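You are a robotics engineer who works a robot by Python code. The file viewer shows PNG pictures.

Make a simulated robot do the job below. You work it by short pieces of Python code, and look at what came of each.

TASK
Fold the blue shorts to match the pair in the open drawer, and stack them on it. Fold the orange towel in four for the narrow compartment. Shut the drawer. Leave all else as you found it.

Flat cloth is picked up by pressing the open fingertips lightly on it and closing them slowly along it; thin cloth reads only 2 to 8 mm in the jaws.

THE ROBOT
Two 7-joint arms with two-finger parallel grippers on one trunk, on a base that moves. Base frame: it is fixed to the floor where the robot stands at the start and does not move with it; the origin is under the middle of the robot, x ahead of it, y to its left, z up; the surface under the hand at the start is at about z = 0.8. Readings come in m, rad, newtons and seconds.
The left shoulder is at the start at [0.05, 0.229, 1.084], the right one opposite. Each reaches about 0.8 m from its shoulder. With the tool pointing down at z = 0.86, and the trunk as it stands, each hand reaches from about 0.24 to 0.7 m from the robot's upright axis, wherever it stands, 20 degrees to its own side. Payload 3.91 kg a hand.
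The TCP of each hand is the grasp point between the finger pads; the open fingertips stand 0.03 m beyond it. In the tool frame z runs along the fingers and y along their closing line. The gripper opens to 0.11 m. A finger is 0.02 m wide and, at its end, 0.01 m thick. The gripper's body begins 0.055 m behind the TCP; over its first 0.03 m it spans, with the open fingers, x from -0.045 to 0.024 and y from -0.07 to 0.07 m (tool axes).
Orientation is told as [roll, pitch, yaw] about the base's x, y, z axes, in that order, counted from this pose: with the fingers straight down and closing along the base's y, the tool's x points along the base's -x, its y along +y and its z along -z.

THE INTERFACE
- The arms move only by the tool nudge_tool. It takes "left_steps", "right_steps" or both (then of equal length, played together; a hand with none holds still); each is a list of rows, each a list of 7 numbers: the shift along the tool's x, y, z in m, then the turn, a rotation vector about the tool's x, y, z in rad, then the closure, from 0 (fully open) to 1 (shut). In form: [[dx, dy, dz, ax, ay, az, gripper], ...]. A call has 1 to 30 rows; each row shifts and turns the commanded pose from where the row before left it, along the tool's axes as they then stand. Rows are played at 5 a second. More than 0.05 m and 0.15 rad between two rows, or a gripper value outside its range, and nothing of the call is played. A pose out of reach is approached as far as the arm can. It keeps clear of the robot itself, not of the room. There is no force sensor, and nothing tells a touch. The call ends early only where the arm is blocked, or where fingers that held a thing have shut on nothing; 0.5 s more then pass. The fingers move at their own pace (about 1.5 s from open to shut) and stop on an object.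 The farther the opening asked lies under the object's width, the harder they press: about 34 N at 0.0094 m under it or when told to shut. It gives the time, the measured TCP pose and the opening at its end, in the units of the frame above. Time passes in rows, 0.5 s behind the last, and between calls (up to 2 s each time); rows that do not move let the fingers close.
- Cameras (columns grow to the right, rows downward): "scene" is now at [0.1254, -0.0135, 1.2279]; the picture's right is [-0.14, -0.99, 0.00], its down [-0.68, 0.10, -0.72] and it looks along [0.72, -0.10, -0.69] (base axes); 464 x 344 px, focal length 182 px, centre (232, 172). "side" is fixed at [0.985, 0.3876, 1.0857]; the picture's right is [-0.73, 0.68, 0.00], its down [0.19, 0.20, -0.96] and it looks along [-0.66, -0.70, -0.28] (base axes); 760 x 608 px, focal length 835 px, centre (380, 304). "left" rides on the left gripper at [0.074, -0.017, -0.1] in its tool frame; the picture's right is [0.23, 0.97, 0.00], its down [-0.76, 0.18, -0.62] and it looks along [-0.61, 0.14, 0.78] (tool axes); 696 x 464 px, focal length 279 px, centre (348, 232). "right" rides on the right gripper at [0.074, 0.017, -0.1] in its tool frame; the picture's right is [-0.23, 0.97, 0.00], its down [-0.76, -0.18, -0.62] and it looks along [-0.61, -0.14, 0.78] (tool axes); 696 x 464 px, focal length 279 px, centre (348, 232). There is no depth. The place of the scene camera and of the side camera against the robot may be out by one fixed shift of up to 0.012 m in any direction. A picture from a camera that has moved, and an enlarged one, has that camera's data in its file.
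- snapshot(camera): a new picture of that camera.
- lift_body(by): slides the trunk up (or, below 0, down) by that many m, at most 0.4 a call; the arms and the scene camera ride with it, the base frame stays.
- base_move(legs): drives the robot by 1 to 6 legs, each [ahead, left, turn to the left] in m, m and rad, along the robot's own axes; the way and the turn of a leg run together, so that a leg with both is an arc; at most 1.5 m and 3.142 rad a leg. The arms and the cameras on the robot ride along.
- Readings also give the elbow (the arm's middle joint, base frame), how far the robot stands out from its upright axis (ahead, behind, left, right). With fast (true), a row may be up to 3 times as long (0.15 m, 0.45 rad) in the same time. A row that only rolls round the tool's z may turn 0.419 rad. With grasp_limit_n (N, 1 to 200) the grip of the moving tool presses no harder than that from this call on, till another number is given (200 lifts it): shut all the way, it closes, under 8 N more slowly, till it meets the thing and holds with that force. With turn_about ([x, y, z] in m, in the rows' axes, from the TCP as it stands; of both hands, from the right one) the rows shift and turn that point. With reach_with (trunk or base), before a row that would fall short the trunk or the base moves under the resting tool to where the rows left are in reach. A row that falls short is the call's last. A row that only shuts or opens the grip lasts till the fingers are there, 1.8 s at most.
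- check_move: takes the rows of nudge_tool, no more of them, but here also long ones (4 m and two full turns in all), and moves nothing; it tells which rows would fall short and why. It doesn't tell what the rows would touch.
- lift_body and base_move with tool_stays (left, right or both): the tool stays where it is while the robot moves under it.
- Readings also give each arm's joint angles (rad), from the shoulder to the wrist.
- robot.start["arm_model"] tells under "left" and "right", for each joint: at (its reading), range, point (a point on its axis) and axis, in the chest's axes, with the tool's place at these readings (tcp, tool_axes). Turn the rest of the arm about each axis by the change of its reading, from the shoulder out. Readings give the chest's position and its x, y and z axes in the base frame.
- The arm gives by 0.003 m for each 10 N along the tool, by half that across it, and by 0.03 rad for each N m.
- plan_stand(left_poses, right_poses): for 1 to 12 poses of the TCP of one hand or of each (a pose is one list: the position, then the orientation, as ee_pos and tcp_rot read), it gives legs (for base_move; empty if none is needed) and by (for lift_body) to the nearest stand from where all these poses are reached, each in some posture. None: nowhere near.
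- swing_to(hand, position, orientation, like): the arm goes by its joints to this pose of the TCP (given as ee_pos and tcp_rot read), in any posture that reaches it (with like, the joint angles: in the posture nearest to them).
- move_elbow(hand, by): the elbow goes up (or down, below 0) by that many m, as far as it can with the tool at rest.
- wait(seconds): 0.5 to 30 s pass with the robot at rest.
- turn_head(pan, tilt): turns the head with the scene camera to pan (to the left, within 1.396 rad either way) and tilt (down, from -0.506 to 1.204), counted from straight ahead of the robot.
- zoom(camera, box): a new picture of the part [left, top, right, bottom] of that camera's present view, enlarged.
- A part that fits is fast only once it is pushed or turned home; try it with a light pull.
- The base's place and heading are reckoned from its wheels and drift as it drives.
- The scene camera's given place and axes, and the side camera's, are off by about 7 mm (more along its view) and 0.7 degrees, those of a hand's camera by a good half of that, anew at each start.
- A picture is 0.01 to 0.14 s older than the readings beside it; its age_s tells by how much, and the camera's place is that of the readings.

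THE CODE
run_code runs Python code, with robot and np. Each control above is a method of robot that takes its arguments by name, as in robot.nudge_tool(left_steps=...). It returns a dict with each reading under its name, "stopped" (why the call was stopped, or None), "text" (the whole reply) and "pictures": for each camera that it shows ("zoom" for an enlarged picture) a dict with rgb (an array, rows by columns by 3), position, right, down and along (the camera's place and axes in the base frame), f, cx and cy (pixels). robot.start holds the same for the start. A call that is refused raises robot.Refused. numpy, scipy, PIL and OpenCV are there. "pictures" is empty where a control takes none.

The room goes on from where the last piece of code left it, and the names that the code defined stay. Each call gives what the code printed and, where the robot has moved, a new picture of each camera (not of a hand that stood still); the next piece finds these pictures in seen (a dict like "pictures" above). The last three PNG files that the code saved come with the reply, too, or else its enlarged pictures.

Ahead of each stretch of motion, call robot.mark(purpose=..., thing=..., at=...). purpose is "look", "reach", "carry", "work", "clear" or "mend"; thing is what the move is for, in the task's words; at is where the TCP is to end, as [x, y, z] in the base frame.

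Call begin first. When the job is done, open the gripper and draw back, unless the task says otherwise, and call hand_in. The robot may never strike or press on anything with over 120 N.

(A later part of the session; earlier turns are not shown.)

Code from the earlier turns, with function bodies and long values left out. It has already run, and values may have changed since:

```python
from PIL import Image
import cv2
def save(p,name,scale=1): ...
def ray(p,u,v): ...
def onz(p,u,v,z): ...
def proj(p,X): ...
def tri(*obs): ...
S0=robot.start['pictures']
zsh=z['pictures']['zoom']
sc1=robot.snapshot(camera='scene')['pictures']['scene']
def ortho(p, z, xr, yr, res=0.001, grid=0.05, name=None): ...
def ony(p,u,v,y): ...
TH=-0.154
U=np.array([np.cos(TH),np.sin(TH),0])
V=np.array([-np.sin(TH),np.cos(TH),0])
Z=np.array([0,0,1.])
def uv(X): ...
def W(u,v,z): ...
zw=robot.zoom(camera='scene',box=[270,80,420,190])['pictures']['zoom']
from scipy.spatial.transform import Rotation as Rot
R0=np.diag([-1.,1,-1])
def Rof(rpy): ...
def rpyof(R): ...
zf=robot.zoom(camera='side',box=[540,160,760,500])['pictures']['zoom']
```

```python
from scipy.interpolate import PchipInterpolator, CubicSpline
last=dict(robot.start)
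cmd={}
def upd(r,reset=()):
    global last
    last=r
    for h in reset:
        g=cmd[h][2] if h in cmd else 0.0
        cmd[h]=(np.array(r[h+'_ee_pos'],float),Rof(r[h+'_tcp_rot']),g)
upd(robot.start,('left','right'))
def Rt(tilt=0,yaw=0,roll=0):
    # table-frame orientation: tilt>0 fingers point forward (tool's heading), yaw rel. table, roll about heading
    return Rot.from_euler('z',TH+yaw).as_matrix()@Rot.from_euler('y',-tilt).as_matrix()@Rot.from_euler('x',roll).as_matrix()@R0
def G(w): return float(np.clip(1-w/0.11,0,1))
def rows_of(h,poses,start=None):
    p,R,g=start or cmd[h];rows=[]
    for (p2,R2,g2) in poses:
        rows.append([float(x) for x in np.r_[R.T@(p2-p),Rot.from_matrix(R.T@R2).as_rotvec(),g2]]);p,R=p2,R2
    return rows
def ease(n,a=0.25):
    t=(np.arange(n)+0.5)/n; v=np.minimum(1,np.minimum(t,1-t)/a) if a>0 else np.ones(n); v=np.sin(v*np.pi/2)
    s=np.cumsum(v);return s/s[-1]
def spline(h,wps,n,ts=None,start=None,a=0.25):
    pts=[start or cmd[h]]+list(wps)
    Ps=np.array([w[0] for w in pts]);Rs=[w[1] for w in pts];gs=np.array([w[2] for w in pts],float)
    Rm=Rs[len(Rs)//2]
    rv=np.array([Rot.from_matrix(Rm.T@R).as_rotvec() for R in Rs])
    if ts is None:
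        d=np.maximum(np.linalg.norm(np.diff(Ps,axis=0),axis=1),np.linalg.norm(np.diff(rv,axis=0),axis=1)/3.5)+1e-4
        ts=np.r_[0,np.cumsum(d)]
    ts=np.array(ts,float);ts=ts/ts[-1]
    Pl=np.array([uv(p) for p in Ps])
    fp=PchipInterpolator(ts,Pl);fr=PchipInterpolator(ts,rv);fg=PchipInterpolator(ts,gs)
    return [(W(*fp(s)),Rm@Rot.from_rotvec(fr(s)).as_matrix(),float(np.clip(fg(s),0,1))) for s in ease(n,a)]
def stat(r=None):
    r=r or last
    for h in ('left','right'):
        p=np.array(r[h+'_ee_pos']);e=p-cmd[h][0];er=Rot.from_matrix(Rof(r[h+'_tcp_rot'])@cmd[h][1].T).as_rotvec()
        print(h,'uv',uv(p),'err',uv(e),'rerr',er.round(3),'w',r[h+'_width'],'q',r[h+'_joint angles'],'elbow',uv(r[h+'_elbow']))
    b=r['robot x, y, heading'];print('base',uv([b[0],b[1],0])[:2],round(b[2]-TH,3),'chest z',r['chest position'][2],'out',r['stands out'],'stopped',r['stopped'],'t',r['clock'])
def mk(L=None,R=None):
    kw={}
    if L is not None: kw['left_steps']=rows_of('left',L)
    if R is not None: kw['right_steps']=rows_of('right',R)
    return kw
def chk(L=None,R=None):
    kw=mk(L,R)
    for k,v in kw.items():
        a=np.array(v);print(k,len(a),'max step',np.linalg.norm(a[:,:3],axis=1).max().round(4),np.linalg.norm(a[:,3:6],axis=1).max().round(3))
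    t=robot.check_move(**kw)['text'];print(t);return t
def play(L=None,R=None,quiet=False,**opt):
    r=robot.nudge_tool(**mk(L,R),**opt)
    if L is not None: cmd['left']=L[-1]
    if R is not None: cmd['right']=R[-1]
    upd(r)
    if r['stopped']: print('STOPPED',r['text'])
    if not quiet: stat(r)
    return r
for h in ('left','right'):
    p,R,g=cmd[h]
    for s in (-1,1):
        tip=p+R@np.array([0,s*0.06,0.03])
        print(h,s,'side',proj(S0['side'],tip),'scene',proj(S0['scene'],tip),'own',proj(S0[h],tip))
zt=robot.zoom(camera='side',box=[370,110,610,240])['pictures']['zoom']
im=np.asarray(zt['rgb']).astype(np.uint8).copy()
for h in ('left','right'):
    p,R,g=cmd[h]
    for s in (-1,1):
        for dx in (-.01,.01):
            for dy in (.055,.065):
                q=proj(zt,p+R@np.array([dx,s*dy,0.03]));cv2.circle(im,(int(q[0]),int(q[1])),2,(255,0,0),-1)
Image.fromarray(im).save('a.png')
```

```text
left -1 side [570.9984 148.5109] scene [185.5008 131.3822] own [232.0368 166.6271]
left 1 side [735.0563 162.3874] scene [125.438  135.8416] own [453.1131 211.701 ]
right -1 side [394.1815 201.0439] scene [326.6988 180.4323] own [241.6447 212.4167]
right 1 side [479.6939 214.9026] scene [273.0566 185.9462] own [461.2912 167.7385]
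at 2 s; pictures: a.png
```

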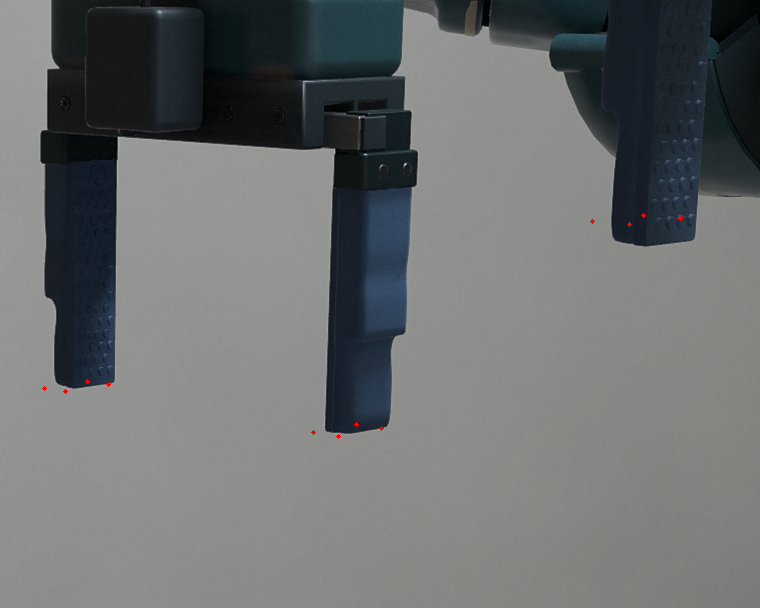

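```python
def tipTCP(u,v,z,R):
    # TCP such that the lowest fingertip edge is at (u,v,z)
    sx=-np.sign(R[2,0]) if abs(R[2,0])>0.03 else 0
    return W(u,v,z)-R@np.array([0.01*sx,0,0.03])
def virt(du,dv,dz,Ls,Rs):
    off=W(du,dv,dz)
    kw=mk([(p-off,R,g) for p,R,g in Ls] if Ls else None,[(p-off,R,g) for p,R,g in Rs] if Rs else None)
    return robot.check_move(**kw)['text']
for du,dv,dz in ((0.16,0.05,-0.08),(0.18,0.05,-0.08)):
  for t0,t1 in ((0.55,0.3),(0.6,0.45)):
    A=Rt(t0);B=Rt(t1)
    Ls=[(tipTCP(0.80,0.26,0.9,A),A,0),(tipTCP(0.84,0.26,0.8,A),A,0),(tipTCP(0.71,0.26,0.93,A),A,0),(tipTCP(0.57,0.26,0.82,B),B,0)]
    Rs=[(tipTCP(0.85,-0.04,0.9,A),A,0),(tipTCP(0.925,-0.04,0.8,A),A,0),(tipTCP(0.71,-0.04,1.0,A),A,0),(tipTCP(0.48,-0.04,0.82,B),B,0)]
    print(du,dv,dz,t0,t1,virt(du,dv,dz,Ls,Rs),'\n')
```

```text
0.16 0.05 -0.08 0.55 0.3 right hand would fall short: row 4 (row 4: joint 4 at its end (1 is at the shoulder); short by 0.007 m and 0.0 rad; the last pose is in reach with the trunk moved by -0.05 m; with reach_with the robot looks for a place from which the rows are in reach) 

0.16 0.05 -0.08 0.6 0.45 right hand would fall short: row 4 (row 4: joint 4 at its end (1 is at the shoulder); short by 0.047 m and 0.017 rad; the last pose is in reach with the trunk moved by -0.1 m; with reach_with the robot looks for a place from which the rows are in reach) 

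0.18 0.05 -0.08 0.55 0.3 right hand would fall short: row 4 (row 4: joint 4 at its end (1 is at the shoulder); short by 0.034 m and 0.035 rad; the last pose is in reach with the trunk moved by -0.1 m; with reach_with the robot looks for a place from which the rows are in reach) 

0.18 0.05 -0.08 0.6 0.45 right hand would fall short: row 4 (row 4: joint 4 at its end (1 is at the shoulder); short by 0.07 m and 0.017 rad; the last pose is in reach with the trunk moved by -0.15 m; with reach_with the robot looks for a place from which the rows are in reach)
at 2 s; pictures: scene, side
```

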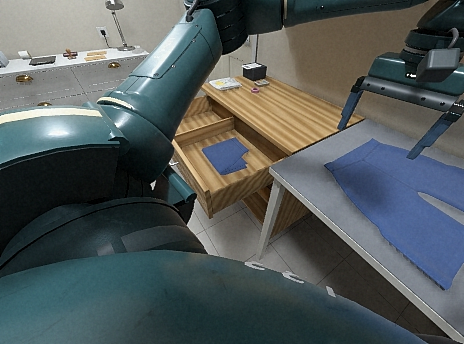

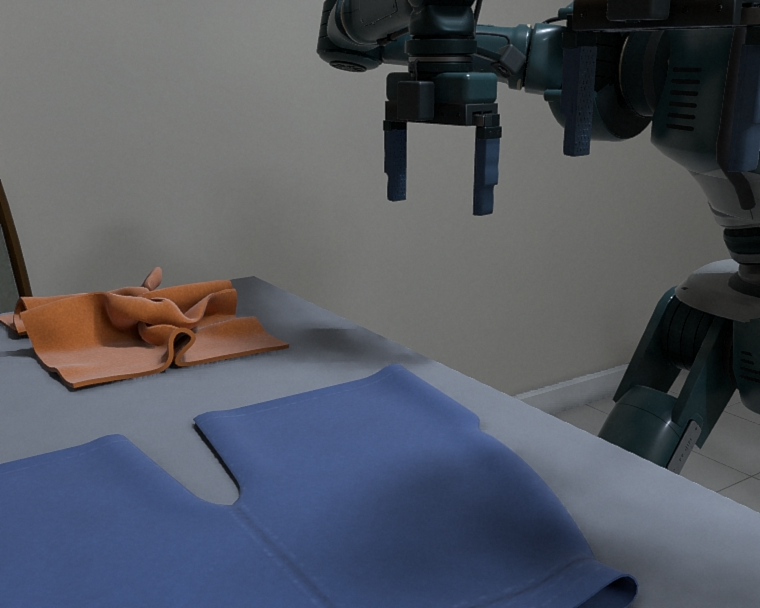

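```python
for du,dv,dz in ((0.14,0.05,-0.08),(0.125,0.06,-0.08),(0.11,0.07,-0.08),(0.14,0.05,-0.05)):
  for t0,t1 in ((0.55,0.35),(0.6,0.5)):
    A=Rt(t0);B=Rt(t1)
    Ls=[(tipTCP(0.80,0.26,0.9,A),A,0),(tipTCP(0.84,0.26,0.8,A),A,0),(tipTCP(0.71,0.26,0.93,A),A,0),(tipTCP(0.57,0.26,0.82,B),B,0)]
    Rs=[(tipTCP(0.85,-0.04,0.9,A),A,0),(tipTCP(0.93,-0.04,0.8,A),A,0),(tipTCP(0.71,-0.04,1.0,A),A,0),(tipTCP(0.48,-0.04,0.82,B),B,0)]
    print(du,dv,dz,t0,t1,virt(du,dv,dz,Ls,Rs)[:200],'\n')
```

```text
0.14 0.05 -0.08 0.55 0.35 every row is in reach 

0.14 0.05 -0.08 0.6 0.5 right hand would fall short: row 4 (row 4: joint 4 at its end (1 is at the shoulder); short by 0.034 m and 0.017 rad; the last pose is in reach with the trunk moved by -0.1 m; with reach_with the robo 

0.125 0.06 -0.08 0.55 0.35 right hand would fall short: row 2 (row 2: the arm is stretched; short by 0.022 m and 0.0 rad; another posture of the arm reaches the last pose; with reach_with the robot looks for a place from which  

0.125 0.06 -0.08 0.6 0.5 right hand would fall short: row 2, 4 (row 2: the arm is stretched; short by 0.007 m and 0.0 rad; the last pose is in reach with the trunk moved by -0.1 m; with reach_with the robot looks for a place  

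0.11 0.07 -0.08 0.55 0.35 right hand would fall short: row 2 (row 2: the arm is stretched; short by 0.043 m and 0.0 rad; another posture of the arm reaches the last pose; with reach_with the robot looks for a place from which  

0.11 0.07 -0.08 0.6 0.5 right hand would fall short: row 2, 4 (row 2: the arm is stretched; short by 0.028 m and 0.0 rad; the last pose is in reach with the trunk moved by -0.05 m; with reach_with the robot looks for a place 

0.14 0.05 -0.05 0.55 0.35 right hand would fall short: row 2 (row 2: the arm is stretched; short by 0.004 m and 0.0 rad; another posture of the arm reaches the last pose; with reach_with the robot looks for a place from which  

0.14 0.05 -0.05 0.6 0.5 right hand would fall short: row 4 (row 4: joint 4 at its end (1 is at the shoulder); short by 0.037 m and 0.017 rad; the last pose is in reach with the trunk moved by 0.1 m; with reach_with the robot
at 2 s; pictures: scene, side
```

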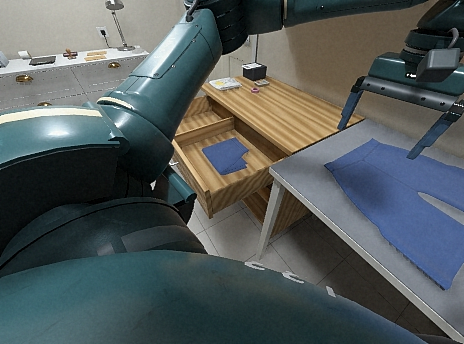

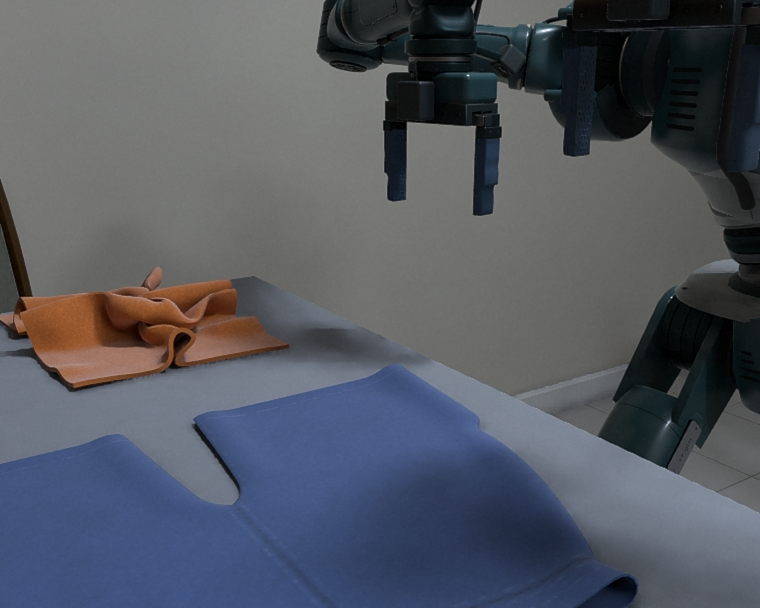

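```python
robot.mark(purpose='reach',thing='the blue shorts',at=[0.52,-0.178,0.894])
r=robot.turn_head(pan=-0.05,tilt=0.72)
r=robot.lift_body(by=-0.08);upd(r,('left','right'));stat()
def drive(u,v,hd=None,**kw):
    x,y,h=last['robot x, y, heading'];d=W(u,v,0)[:2]-np.array([x,y])
    dh=0 if hd is None else (hd+TH-h)
    c,s=np.cos(h),np.sin(h);loc=np.array([c*d[0]+s*d[1],-s*d[0]+c*d[1]])
    if abs(dh)>1e-3:
        # arc: body-frame velocity that gives this net shift
        M=np.array([[np.sin(dh),-(1-np.cos(dh))],[1-np.cos(dh),np.sin(dh)]])/dh;loc=np.linalg.solve(M,loc)
    r=robot.base_move(legs=[[float(loc[0]),float(loc[1]),float(dh)]],**kw);upd(r,('left','right'));stat();return r
r=drive(0.15,0.04)
```

```text
left uv [0.45   0.1676 0.9775] err [0. 0. 0.] rerr [0. 0. 0.] w 0.1098 q [1.977, 0.457, -1.625, 1.517, 1.934, -1.716, 1.079] elbow [0.257  0.3921 1.117 ]
right uv [ 0.3921 -0.1357  0.8945] err [0. 0. 0.] rerr [0. 0. 0.] w 0.1098 q [1.765, 0.937, -1.511, 2.135, -1.349, 1.689, -1.925] elbow [ 0.3148 -0.4236  1.0438]
base [ 0.0027 -0.0006] 0.159 chest z 1.0048 out [0.52, 0.3, 0.41, 0.53] stopped None t 4.8
left uv [0.5959 0.2081 0.9768] err [0. 0. 0.] rerr [0. 0. 0.] w 0.1098 q [1.977, 0.457, -1.627, 1.517, 1.934, -1.716, 1.079] elbow [0.4024 0.4327 1.1169]
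right uv [ 0.5376 -0.0953  0.8938] err [0. 0. 0.] rerr [0. 0. 0.] w 0.1098 q [1.763, 0.937, -1.511, 2.136, -1.349, 1.688, -1.925] elbow [ 0.4602 -0.3828  1.0439]
base [0.1461 0.043 ] 0.153 chest z 1.0048 out [0.52, 0.3, 0.41, 0.53] stopped None t 6.4
at 6 s; pictures: scene, right, left, side
```

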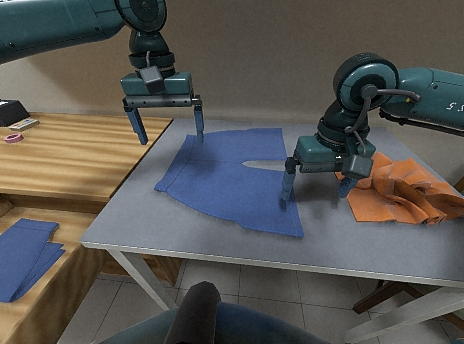

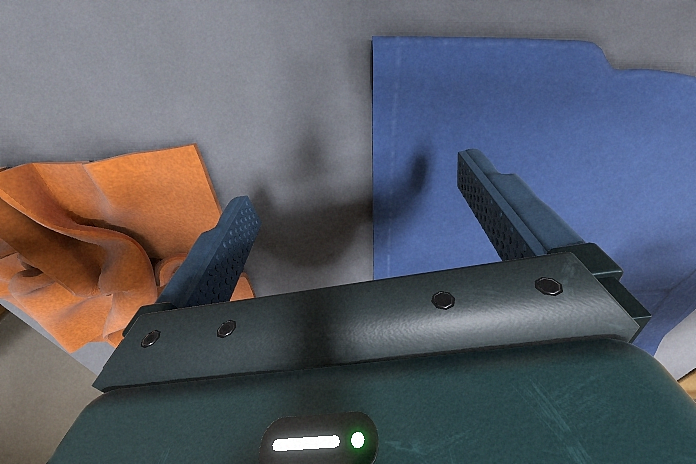

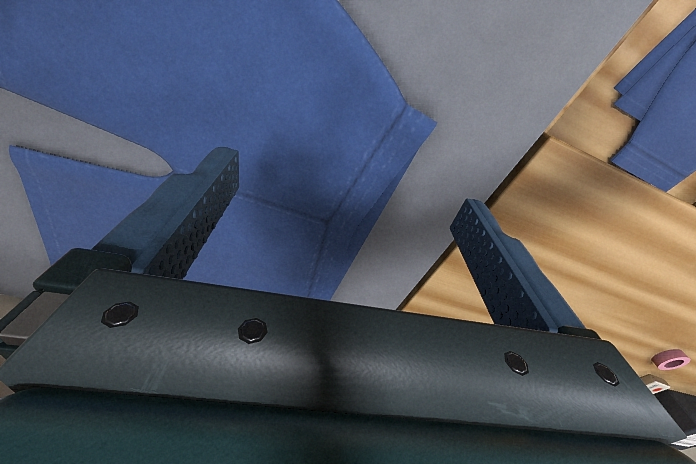

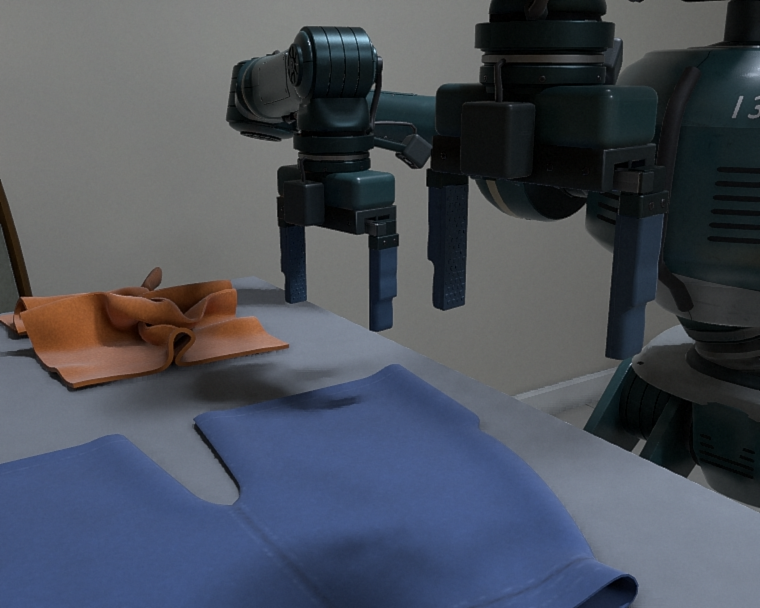

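```python
S1=dict(seen)
def orth(p,z,ur,vr,res=0.001,grid=0.05,name=None,marks=()):
    us=np.arange(ur[1],ur[0],-res);vs=np.arange(vr[1],vr[0],-res)
    A,B=np.meshgrid(us,vs,indexing='ij')
    D=A[...,None]*U+B[...,None]*V+z*Z-np.array(p['position'])
    w=D@np.array(p['along'])
    u=p['cx']+p['f']*(D@np.array(p['right']))/w;v=p['cy']+p['f']*(D@np.array(p['down']))/w
    u[w<=0]=-1e4
    im=cv2.remap(np.asarray(p['rgb']).astype(np.uint8),(u-0.5).astype(np.float32),(v-0.5).astype(np.float32),cv2.INTER_CUBIC)
    if grid:
        ov=im.copy()
        gu=np.arange(np.ceil(ur[0]/grid)*grid,ur[1],grid);gv=np.arange(np.ceil(vr[0]/grid)*grid,vr[1],grid)
        for x in gu:
            r=int(round((ur[1]-x)/res));cv2.line(ov,(0,r),(im.shape[1],r),(255,255,0),1)
        for y in gv:
            c=int(round((vr[1]-y)/res));cv2.line(ov,(c,0),(c,im.shape[0]),(255,255,0),1)
        im=cv2.addWeighted(ov,0.25,im,0.75,0)
        for x in gu:
            r=int(round((ur[1]-x)/res));cv2.putText(im,'%.2f'%x,(2,r-2),0,0.4,(255,255,0),1)
        for y in gv:
            c=int(round((vr[1]-y)/res));cv2.putText(im,'%.2f'%y,(c+2,12),0,0.4,(255,255,0),1)
    for m in marks: cv2.circle(im,(int((vr[1]-m[1])/res),int((ur[1]-m[0])/res)),3,(255,0,0),-1)
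    if name: Image.fromarray(im).save(name)
    return im
def T(*obs):
    X,e=tri(*obs);return uv(X),np.round(e,4)
print('hem near out',T((S1['right'],373,37),(S0['right'],406,188)),T((S1['right'],373,37),(S1['side'],394,364)))
print('towel corner',T((S1['right'],194,144),(S0['right'],303,231)),T((S1['right'],194,144),(S1['side'],289,345)))
print('waist near',T((S1['left'],436,123),(S0['left'],391,211)))
print('seam top',T((S1['left'],328,222),(S0['left'],325,265)))
print('crotch',T((S1['left'],172,173),(S0['left'],224,236)))
zz=robot.zoom(camera='scene',box=[140,110,320,245])['pictures']['zoom']
orth(zz,0.804,(0.4,1.05),(-0.2,0.42),0.0008,name='a.png')
zt1=robot.zoom(camera='scene',box=[324,135,464,240])['pictures']['zoom'];save(zt1,'b.png',2)
print(robot.check_move(left_steps=[[0,0,0,0,0,0,0]])['text'])
```

```text
hem near out (array([ 0.4749, -0.0749,  0.7994]), array([0.0006, 0.0006])) (array([ 0.4776, -0.0775,  0.8095]), array([0.0043, 0.0043]))
towel corner (array([ 0.5268, -0.2013,  0.7997]), array([0.0011, 0.0011])) (array([ 0.5278, -0.2021,  0.8023]), array([0.0014, 0.0014]))
waist near (array([0.5705, 0.2843, 0.8151]), array([0.0003, 0.0003]))
seam top (array([0.7129, 0.231 , 0.815 ]), array([0.0006, 0.0006]))
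crotch (array([0.7153, 0.0616, 0.8127]), array([0.001, 0.001]))
every row is in reach
at 6 s; pictures: scene, side, a.png, b.png
```

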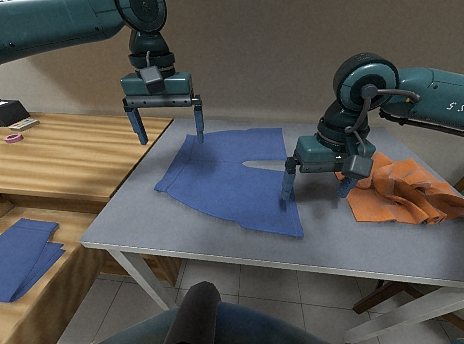

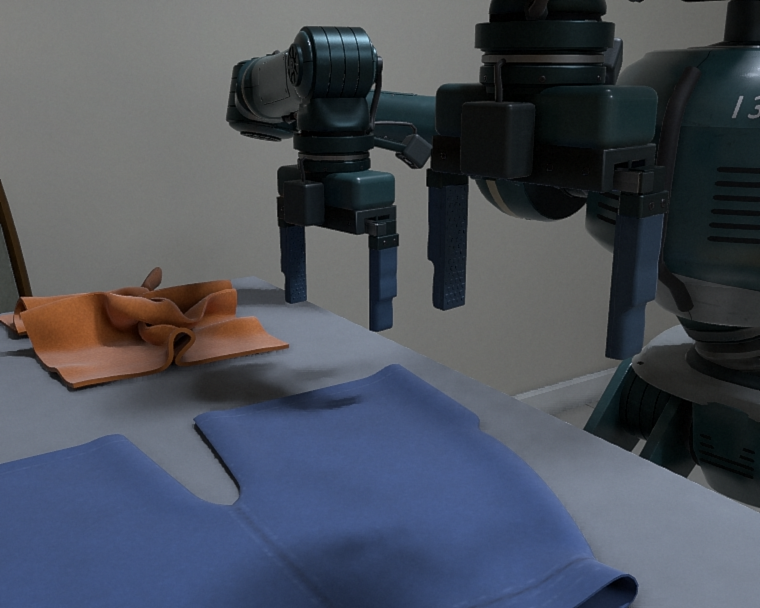

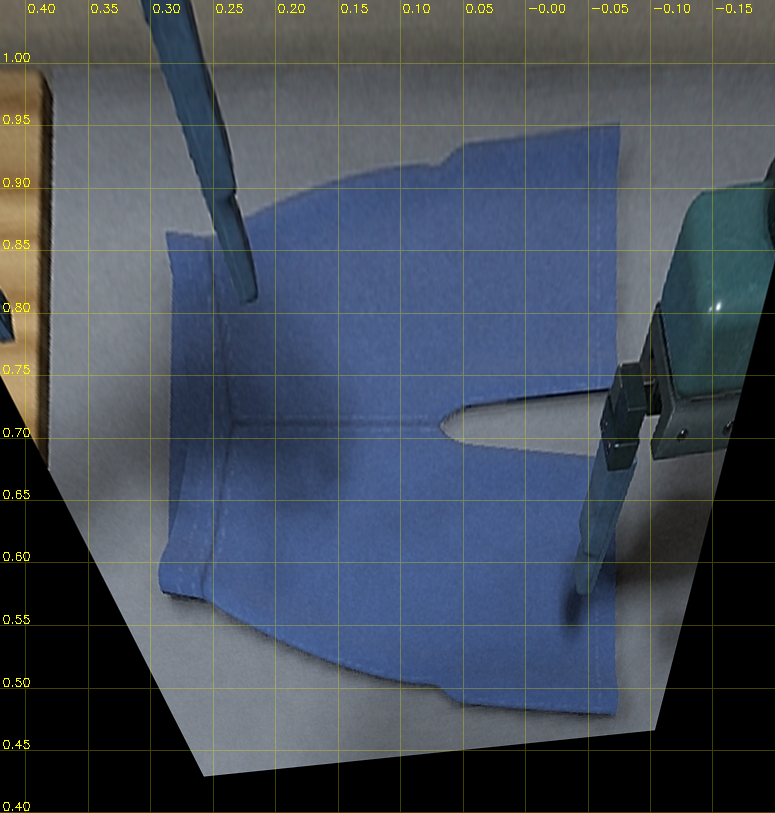

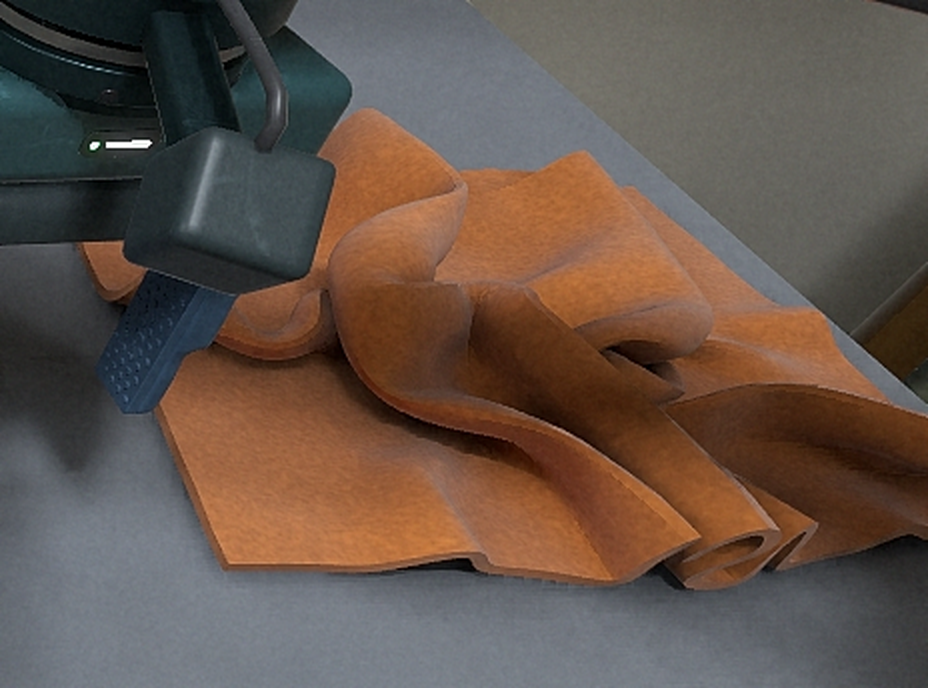

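```python
A=Rt(0.58)
gL=tipTCP(0.838,0.2525,0.80,A);gR=tipTCP(0.925,-0.0385,0.80,A)
preL=gL+W(-0.015,0,0.045);preR=gR+W(-0.015,0,0.045)
L=spline('left',[(preL,A,G(0.045))],12)
Rr=spline('right',[(W(0.75,-0.06,0.905),Rt(0.33,0.06),G(0.07)),(preR,A,G(0.045))],12)
t=chk(L,Rr)
print(robot.check_move(**mk([(preL,A,0),(gL-0.004*Z,A,0)],[(preR,A,0),(gR-0.004*Z,A,0)]))['text'])
if 'every row' in t:
    robot.mark(purpose='reach',thing='the far corners of the blue shorts',at=list(preR))
    play(L,Rr)
```

```text
left_steps 12 max step 0.0249 0.061
right_steps 12 max step 0.0378 0.062
every row is in reach
every row is in reach
left uv [0.8152 0.2525 0.8758] err [0.0003 0.     0.0002] rerr [-0.001 -0.005 -0.001] w 0.0441 q [1.709, 0.305, -1.74, 1.028, 1.407, -1.042, 0.653] elbow [0.4449 0.3939 1.0429]
right uv [ 0.902  -0.0381  0.8752] err [ 0.0001  0.0004 -0.0004] rerr [0.    0.002 0.004] w 0.046 q [1.625, 0.269, -1.583, 0.721, -1.887, 1.143, -2.468] elbow [ 0.541  -0.1932  1.0211]
base [0.1475 0.0397] 0.151 chest z 1.005 out [0.76, 0.3, 0.37, 0.35] stopped None t 9.3
at 9 s; pictures: scene, right, left, side
```

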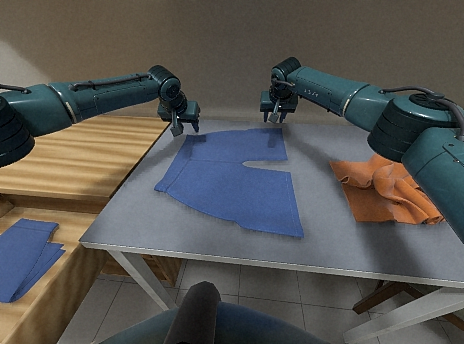

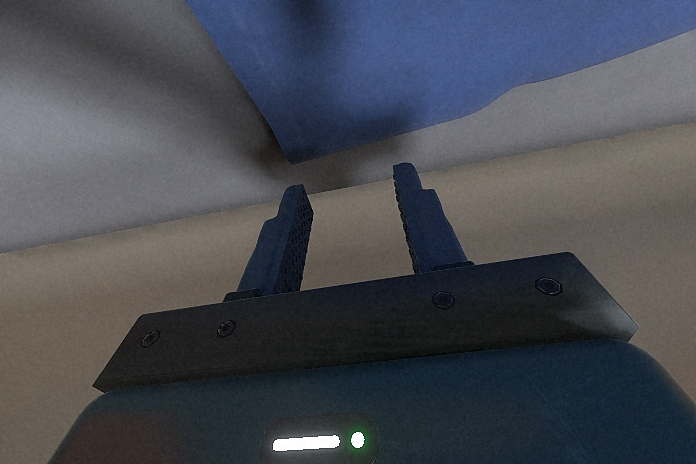

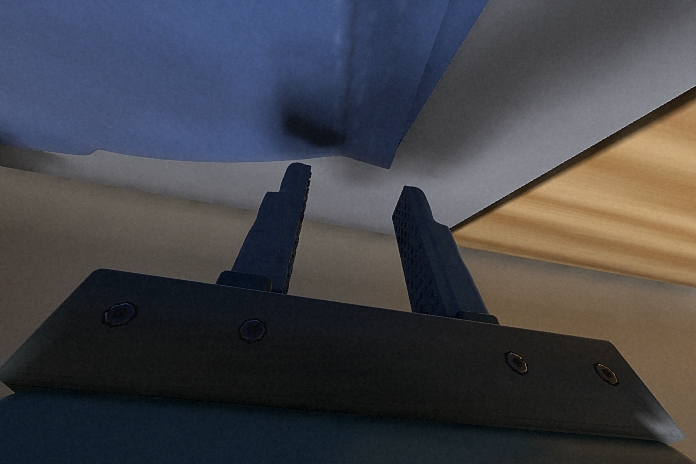

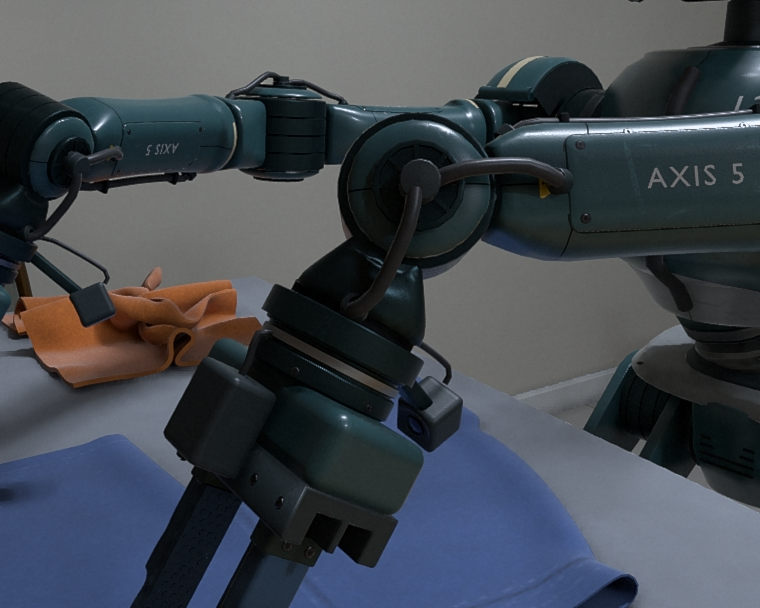

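```python
S2=dict(seen)
zA=robot.zoom(camera='scene',box=[150,105,310,175])['pictures']['zoom']
save(zA,'a.png',2)
for zz_ in (0.80,0.805,0.81,0.815):
    print(zz_,'hem',uv(onz(S2['right'],291,163,zz_)),'waist',uv(onz(S2['left'],389,168,zz_)),uv(onz(S2['left'],345,156,zz_)))
print(T((S2['right'],291,163),(zsh,349,54)),T((S2['left'],389,168),(zsh,124,79)))
print('table far',uv(onz(S2['right'],200,216,0.8)),uv(onz(S2['left'],452,230,0.8)))
ztw2=robot.zoom(camera='scene',box=[320,135,464,240])['pictures']['zoom']
save(ztw2,'b.png',2)
orth(ztw2,0.805,(0.4,0.95),(-0.6,-0.1),0.0007,name='c.png');
```

```text
0.8 hem [ 0.9544 -0.0801  0.8   ] waist [0.8797 0.2872 0.8   ] [0.8767 0.2521 0.8   ]
0.805 hem [ 0.9473 -0.0775  0.805 ] waist [0.872 0.285 0.805] [0.8692 0.2514 0.805 ]
0.81 hem [ 0.9402 -0.075   0.81  ] waist [0.8644 0.2828 0.81  ] [0.8616 0.2507 0.81  ]
0.815 hem [ 0.9331 -0.0725  0.815 ] waist [0.8567 0.2806 0.815 ] [0.8541 0.25   0.815 ]
(array([ 0.937 , -0.0735,  0.8112]), array([0.001, 0.001])) (array([0.8542, 0.2829, 0.8121]), array([0.0044, 0.0044]))
table far [ 1.0057 -0.1929  0.8   ] [0.9747 0.395  0.8   ]
at 9 s; pictures: a.png, b.png, c.png
```

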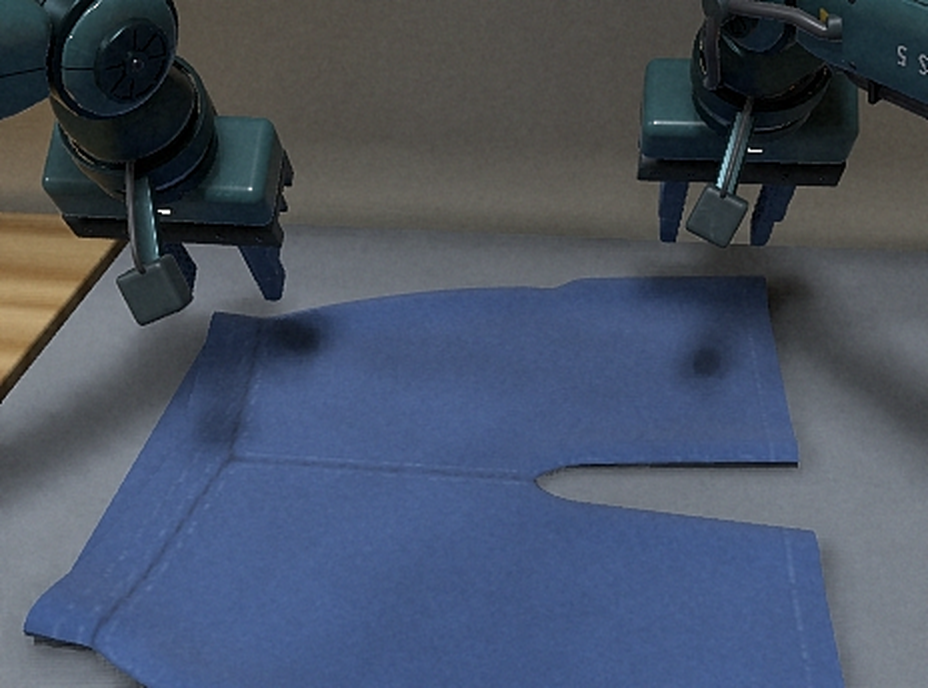

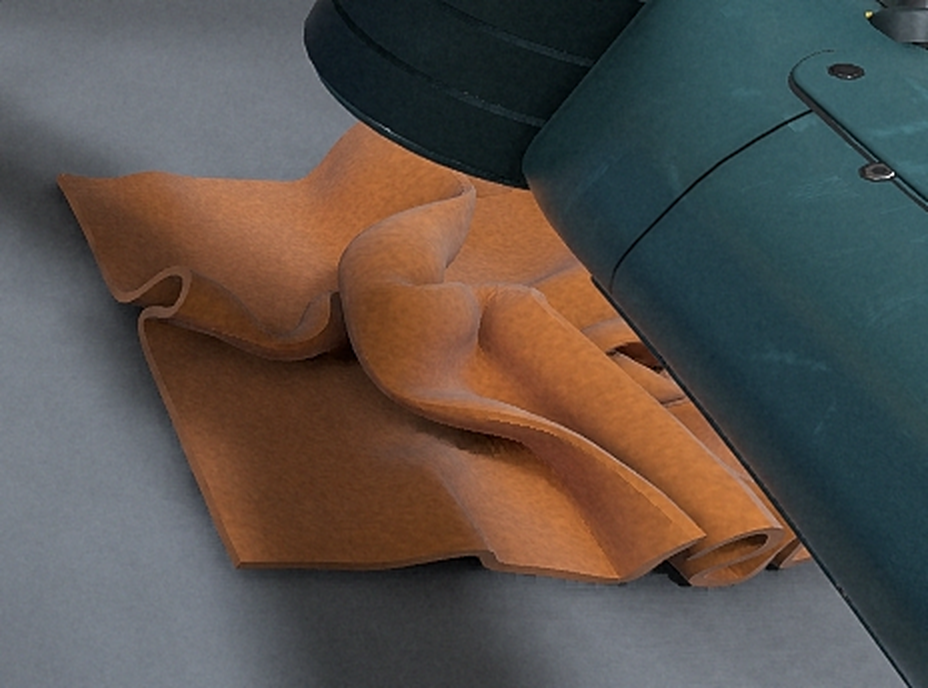

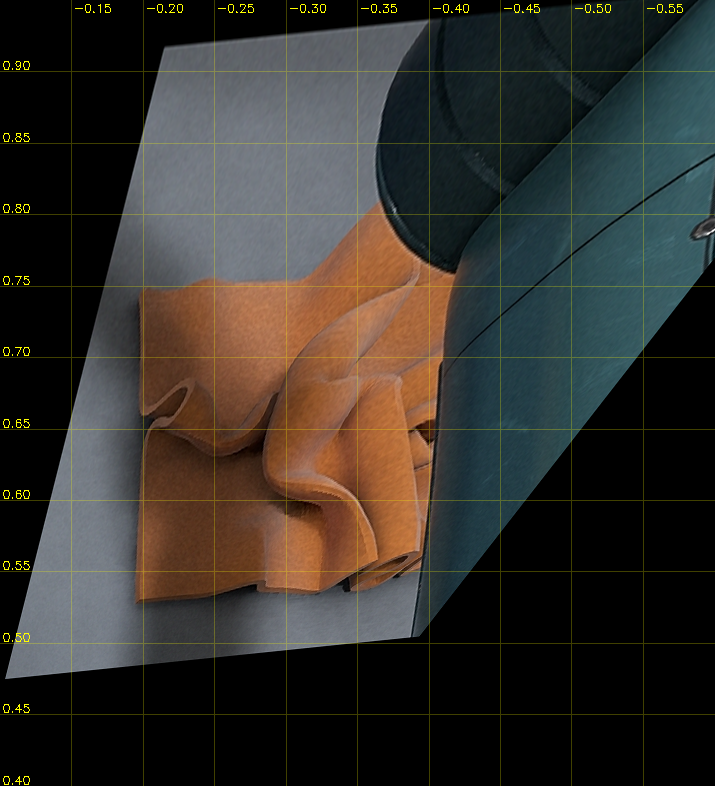

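```python
gL=tipTCP(0.842,0.246,0.803,A);gR=tipTCP(0.921,-0.038,0.800,A)
robot.mark(purpose='reach',thing='the far corners of the blue shorts',at=list(gR))
L=spline('left',[(gL+W(0,0,0.015),A,G(0.045)),(gL,A,G(0.045))],6,ts=[0,0.5,1])
Rr=spline('right',[(gR+W(0,0,0.015),A,G(0.045)),(gR,A,G(0.045))],6,ts=[0,0.5,1])
play(L,Rr);
```

```text
left uv [0.8341 0.2461 0.8343] err [0.0002 0.0001 0.0007] rerr [-0.001 -0.005 -0.001] w 0.0441 q [1.618, 0.22, -1.733, 0.873, 1.388, -0.979, 0.599] elbow [0.4556 0.3696 1.0161]
right uv [ 0.9129 -0.0371  0.8305] err [-0.      0.0009 -0.0001] rerr [0.    0.002 0.004] w 0.0429 q [1.55, 0.208, -1.59, 0.592, -1.89, 1.052, -2.515] elbow [ 0.5411 -0.174   0.998 ]
base [0.1475 0.0397] 0.151 chest z 1.005 out [0.78, 0.3, 0.35, 0.33] stopped None t 11.1
at 11 s; pictures: scene, right, left, side
```

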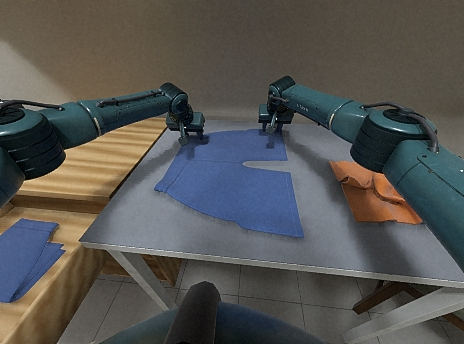

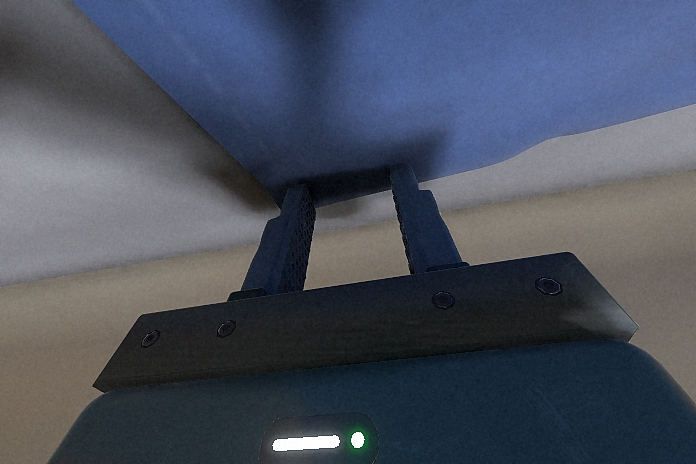

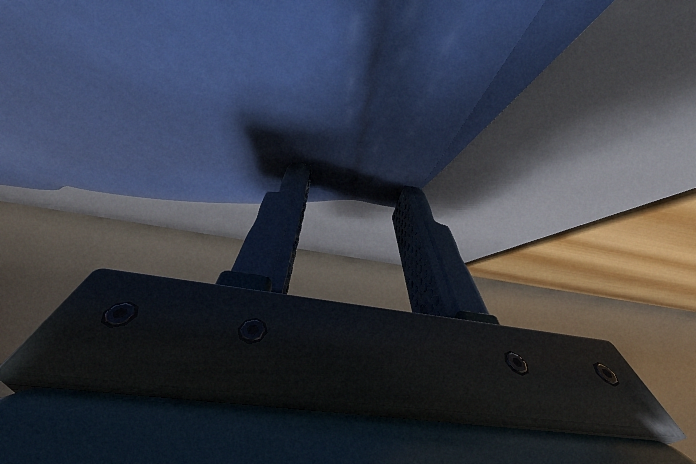

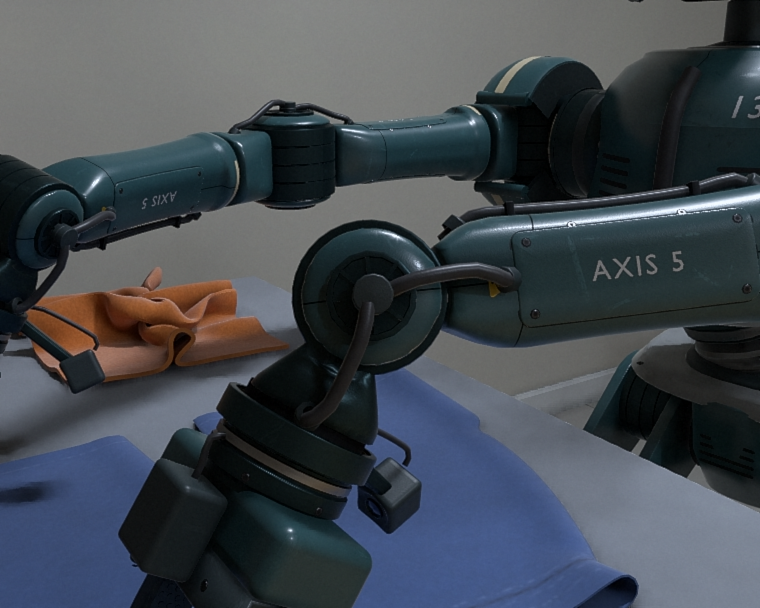

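```python
gL=gL-0.003*Z;gR=gR-0.003*Z
play([(gL,A,G(0.045))],[(gR,A,G(0.045))]);
```

```text
left uv [0.8342 0.246  0.8337] err [ 0.0003 -0.      0.0031] rerr [-0.001 -0.008 -0.   ] w 0.0441 q [1.616, 0.22, -1.735, 0.874, 1.382, -0.976, 0.602] elbow [0.4556 0.3696 1.0161]
right uv [ 0.913  -0.0374  0.8281] err [0.0001 0.0006 0.0005] rerr [0.    0.001 0.004] w 0.0429 q [1.545, 0.204, -1.59, 0.585, -1.89, 1.047, -2.517] elbow [ 0.5408 -0.1731  0.9969]
base [0.1475 0.0397] 0.151 chest z 1.005 out [0.78, 0.3, 0.35, 0.33] stopped None t 11.9
at 12 s; pictures: scene, side
```

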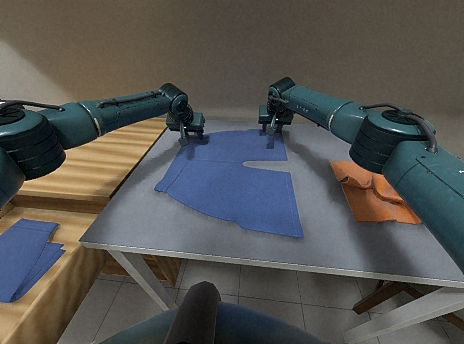

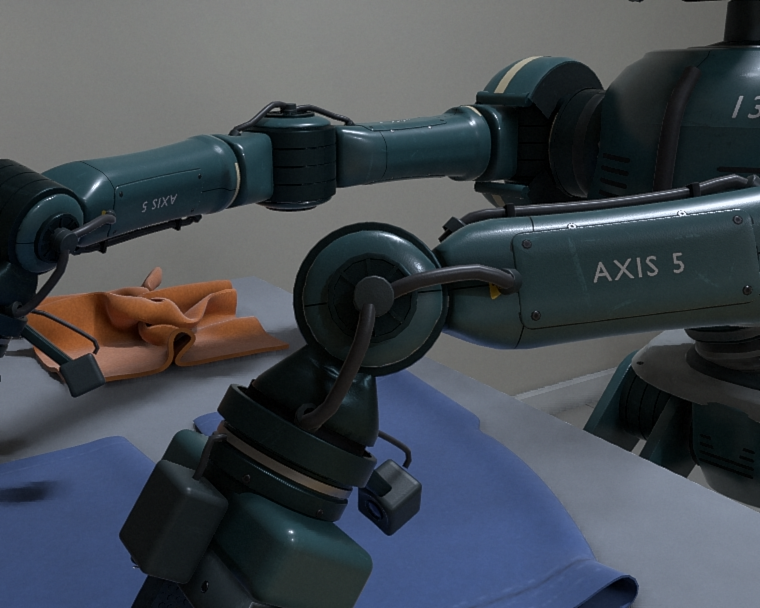

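```python
def pinch(h,shift,w0,n=9,dz=0.0,hold=2):
    p,R,g=cmd[h];out=[]
    for i in range(1,n+1):
        s=i/n;out.append((p+shift*s+dz*Z,R,G(w0*(1-s))))
    return out+[out[-1]]*hold
robot.mark(purpose='work',thing='pinch the far corners of the blue shorts',at=list(gR+0.015*V))
play(pinch('left',-0.015*V,0.045,dz=0.0005),pinch('right',0.015*V,0.045,dz=-0.0015));
```

```text
left uv [0.8347 0.2328 0.8339] err [0.0007 0.0018 0.0028] rerr [ 0.001 -0.001  0.   ] w 0.0068 q [1.614, 0.187, -1.73, 0.853, 1.379, -0.99, 0.613] elbow [0.4593 0.3596 1.015 ]
right uv [ 0.913  -0.0222  0.827 ] err [0.0001 0.0008 0.0009] rerr [-0.003 -0.001  0.002] w 0.008 q [1.543, 0.152, -1.593, 0.531, -1.892, 1.045, -2.515] elbow [ 0.5406 -0.1569  0.9959]
base [0.1475 0.0397] 0.151 chest z 1.005 out [0.78, 0.3, 0.34, 0.32] stopped None t 14.2
at 14 s; pictures: scene, right, left, side
```

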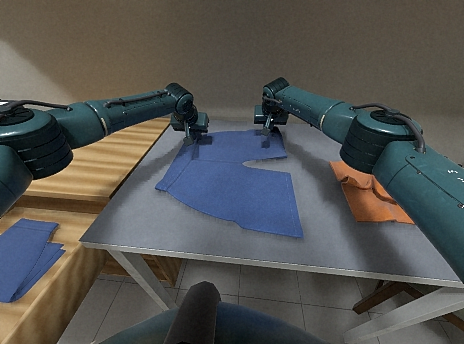

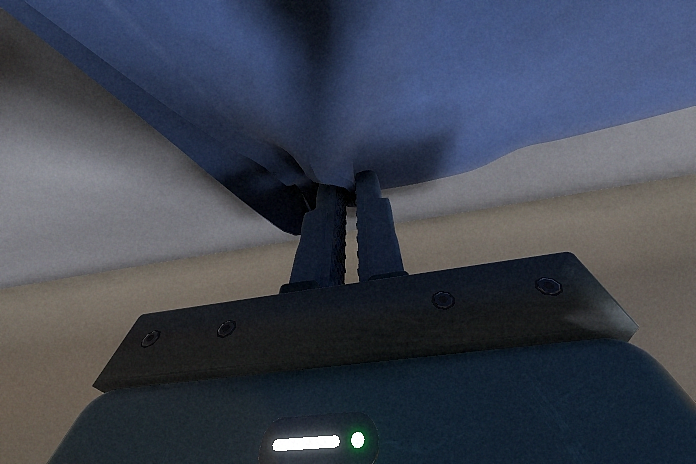

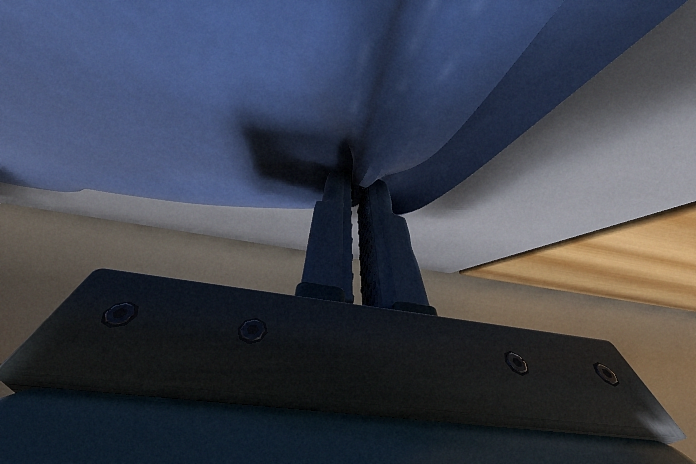

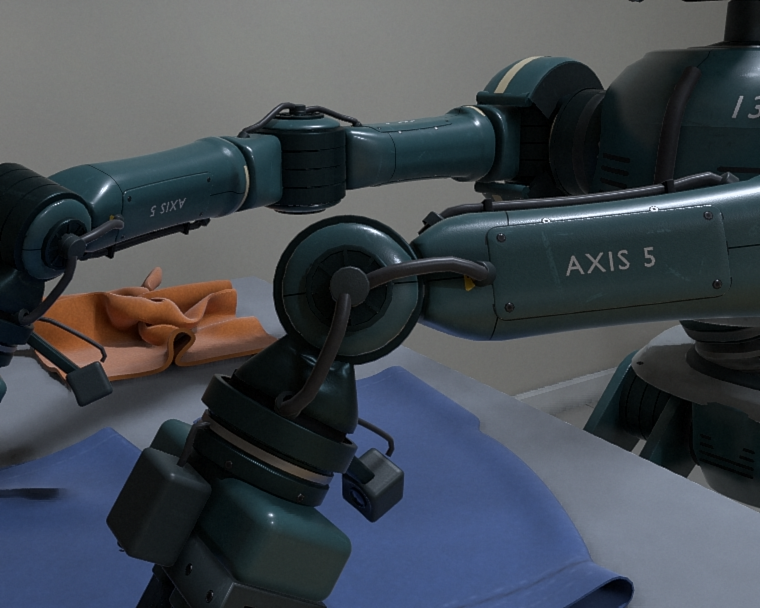

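```python
UC=0.711
def arcpose(r,v,phi,zt,hk=0.8,t0=0.58,t1=0.35,zend=0.022):
    s=phi/np.pi
    tl=t0+(t1-t0)*np.clip((s-0.5)/0.5,0,1)
    R=Rt(tl)
    return (tipTCP(UC+r*np.cos(phi),v,zt+hk*r*np.sin(phi)+zend*s,R),R,1.0)
rL,rR=0.842-UC,0.921-UC;vL,vR=0.232,-0.023
ph=ease(12)*np.pi*0.5
L=[arcpose(rL,vL,p,0.8035) for p in ph];Rr=[arcpose(rR,vR,p,0.798) for p in ph]
ph2=np.pi*0.5+ease(14)*np.pi*0.5
L2=[arcpose(rL,vL,p,0.8035) for p in ph2];R2=[arcpose(rR,vR,p,0.798) for p in ph2]
t=chk(L+L2,Rr+R2)
if 'every row' in t:
    robot.mark(purpose='work',thing='fold the blue shorts leg on leg',at=list(R2[-1][0]))
    play(L,Rr)
```

```text
left_steps 26 max step 0.0207 0.02
right_steps 26 max step 0.0329 0.02
every row is in reach
left uv [0.7037 0.2323 0.9502] err [0.0008 0.0003 0.0003] rerr [ 0.004 -0.002 -0.004] w 0.0027 q [1.911, 0.536, -1.709, 1.606, 1.391, -1.248, 0.963] elbow [0.3971 0.4543 1.094 ]
right uv [ 0.7028 -0.0224  1.0074] err [-0.0001  0.0006 -0.0002] rerr [-0.003  0.003  0.003] w 0.008 q [1.92, 0.607, -1.511, 1.709, -1.799, 1.604, -1.916] elbow [ 0.5016 -0.2986  1.097 ]
base [0.1475 0.0397] 0.151 chest z 1.0049 out [0.6, 0.3, 0.44, 0.45] stopped None t 17.0
at 17 s; pictures: scene, right, left, side
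```

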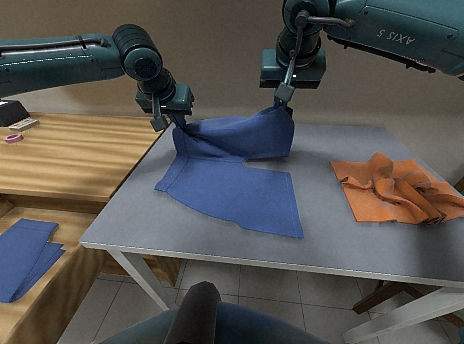

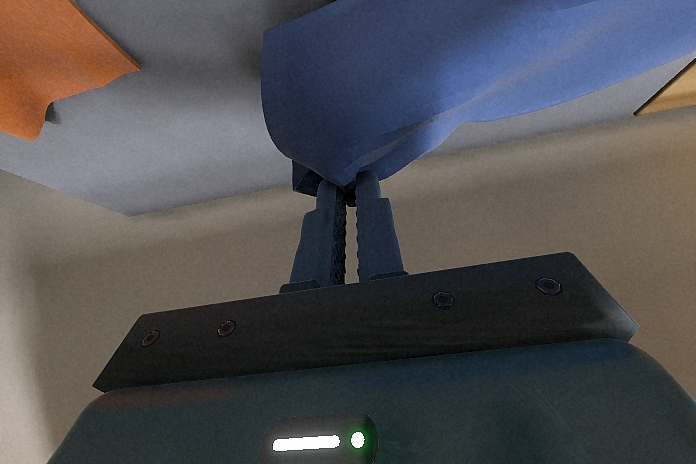

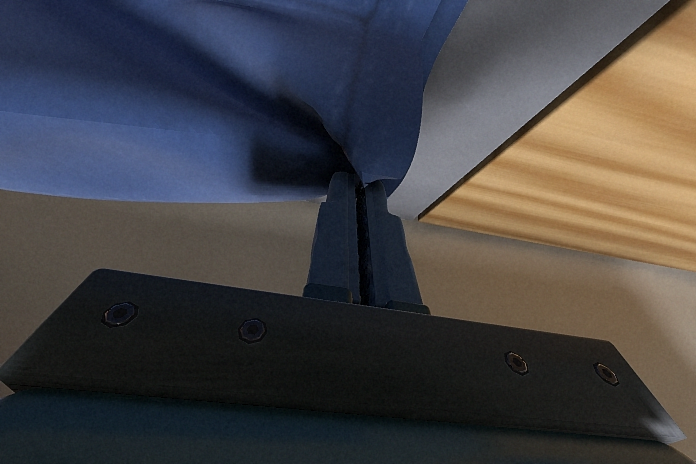

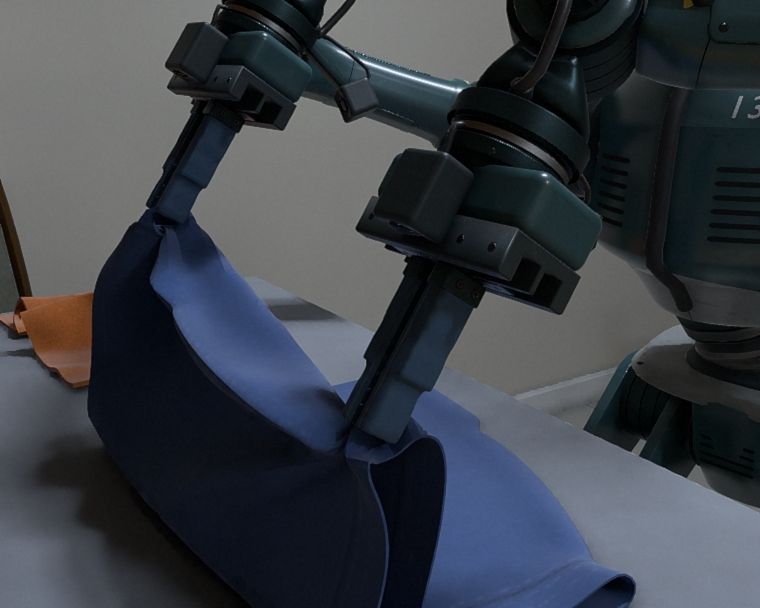

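```python
play(L2,R2);
zA=robot.zoom(camera='scene',box=[130,120,330,270])['pictures']['zoom'];save(zA,'a.png',2)
```

```text
left uv [0.5795 0.2315 0.8575] err [ 0.0004 -0.0005  0.0004] rerr [-0.004 -0.003 -0.004] w 0.0027 q [1.843, 0.703, -1.782, 2.026, 1.412, -1.307, 1.196] elbow [0.3706 0.4949 1.068 ]
right uv [ 0.5003 -0.0226  0.851 ] err [ 0.0002  0.0004 -0.0006] rerr [-0.001  0.003  0.   ] w 0.008 q [1.74, 0.668, -1.628, 2.4, -1.775, 1.614, -1.26] elbow [ 0.5072 -0.3138  1.0469]
base [0.1475 0.0397] 0.151 chest z 1.0049 out [0.48, 0.3, 0.48, 0.46] stopped None t 21.5
at 22 s; pictures: scene, right, left, side, a.png
```

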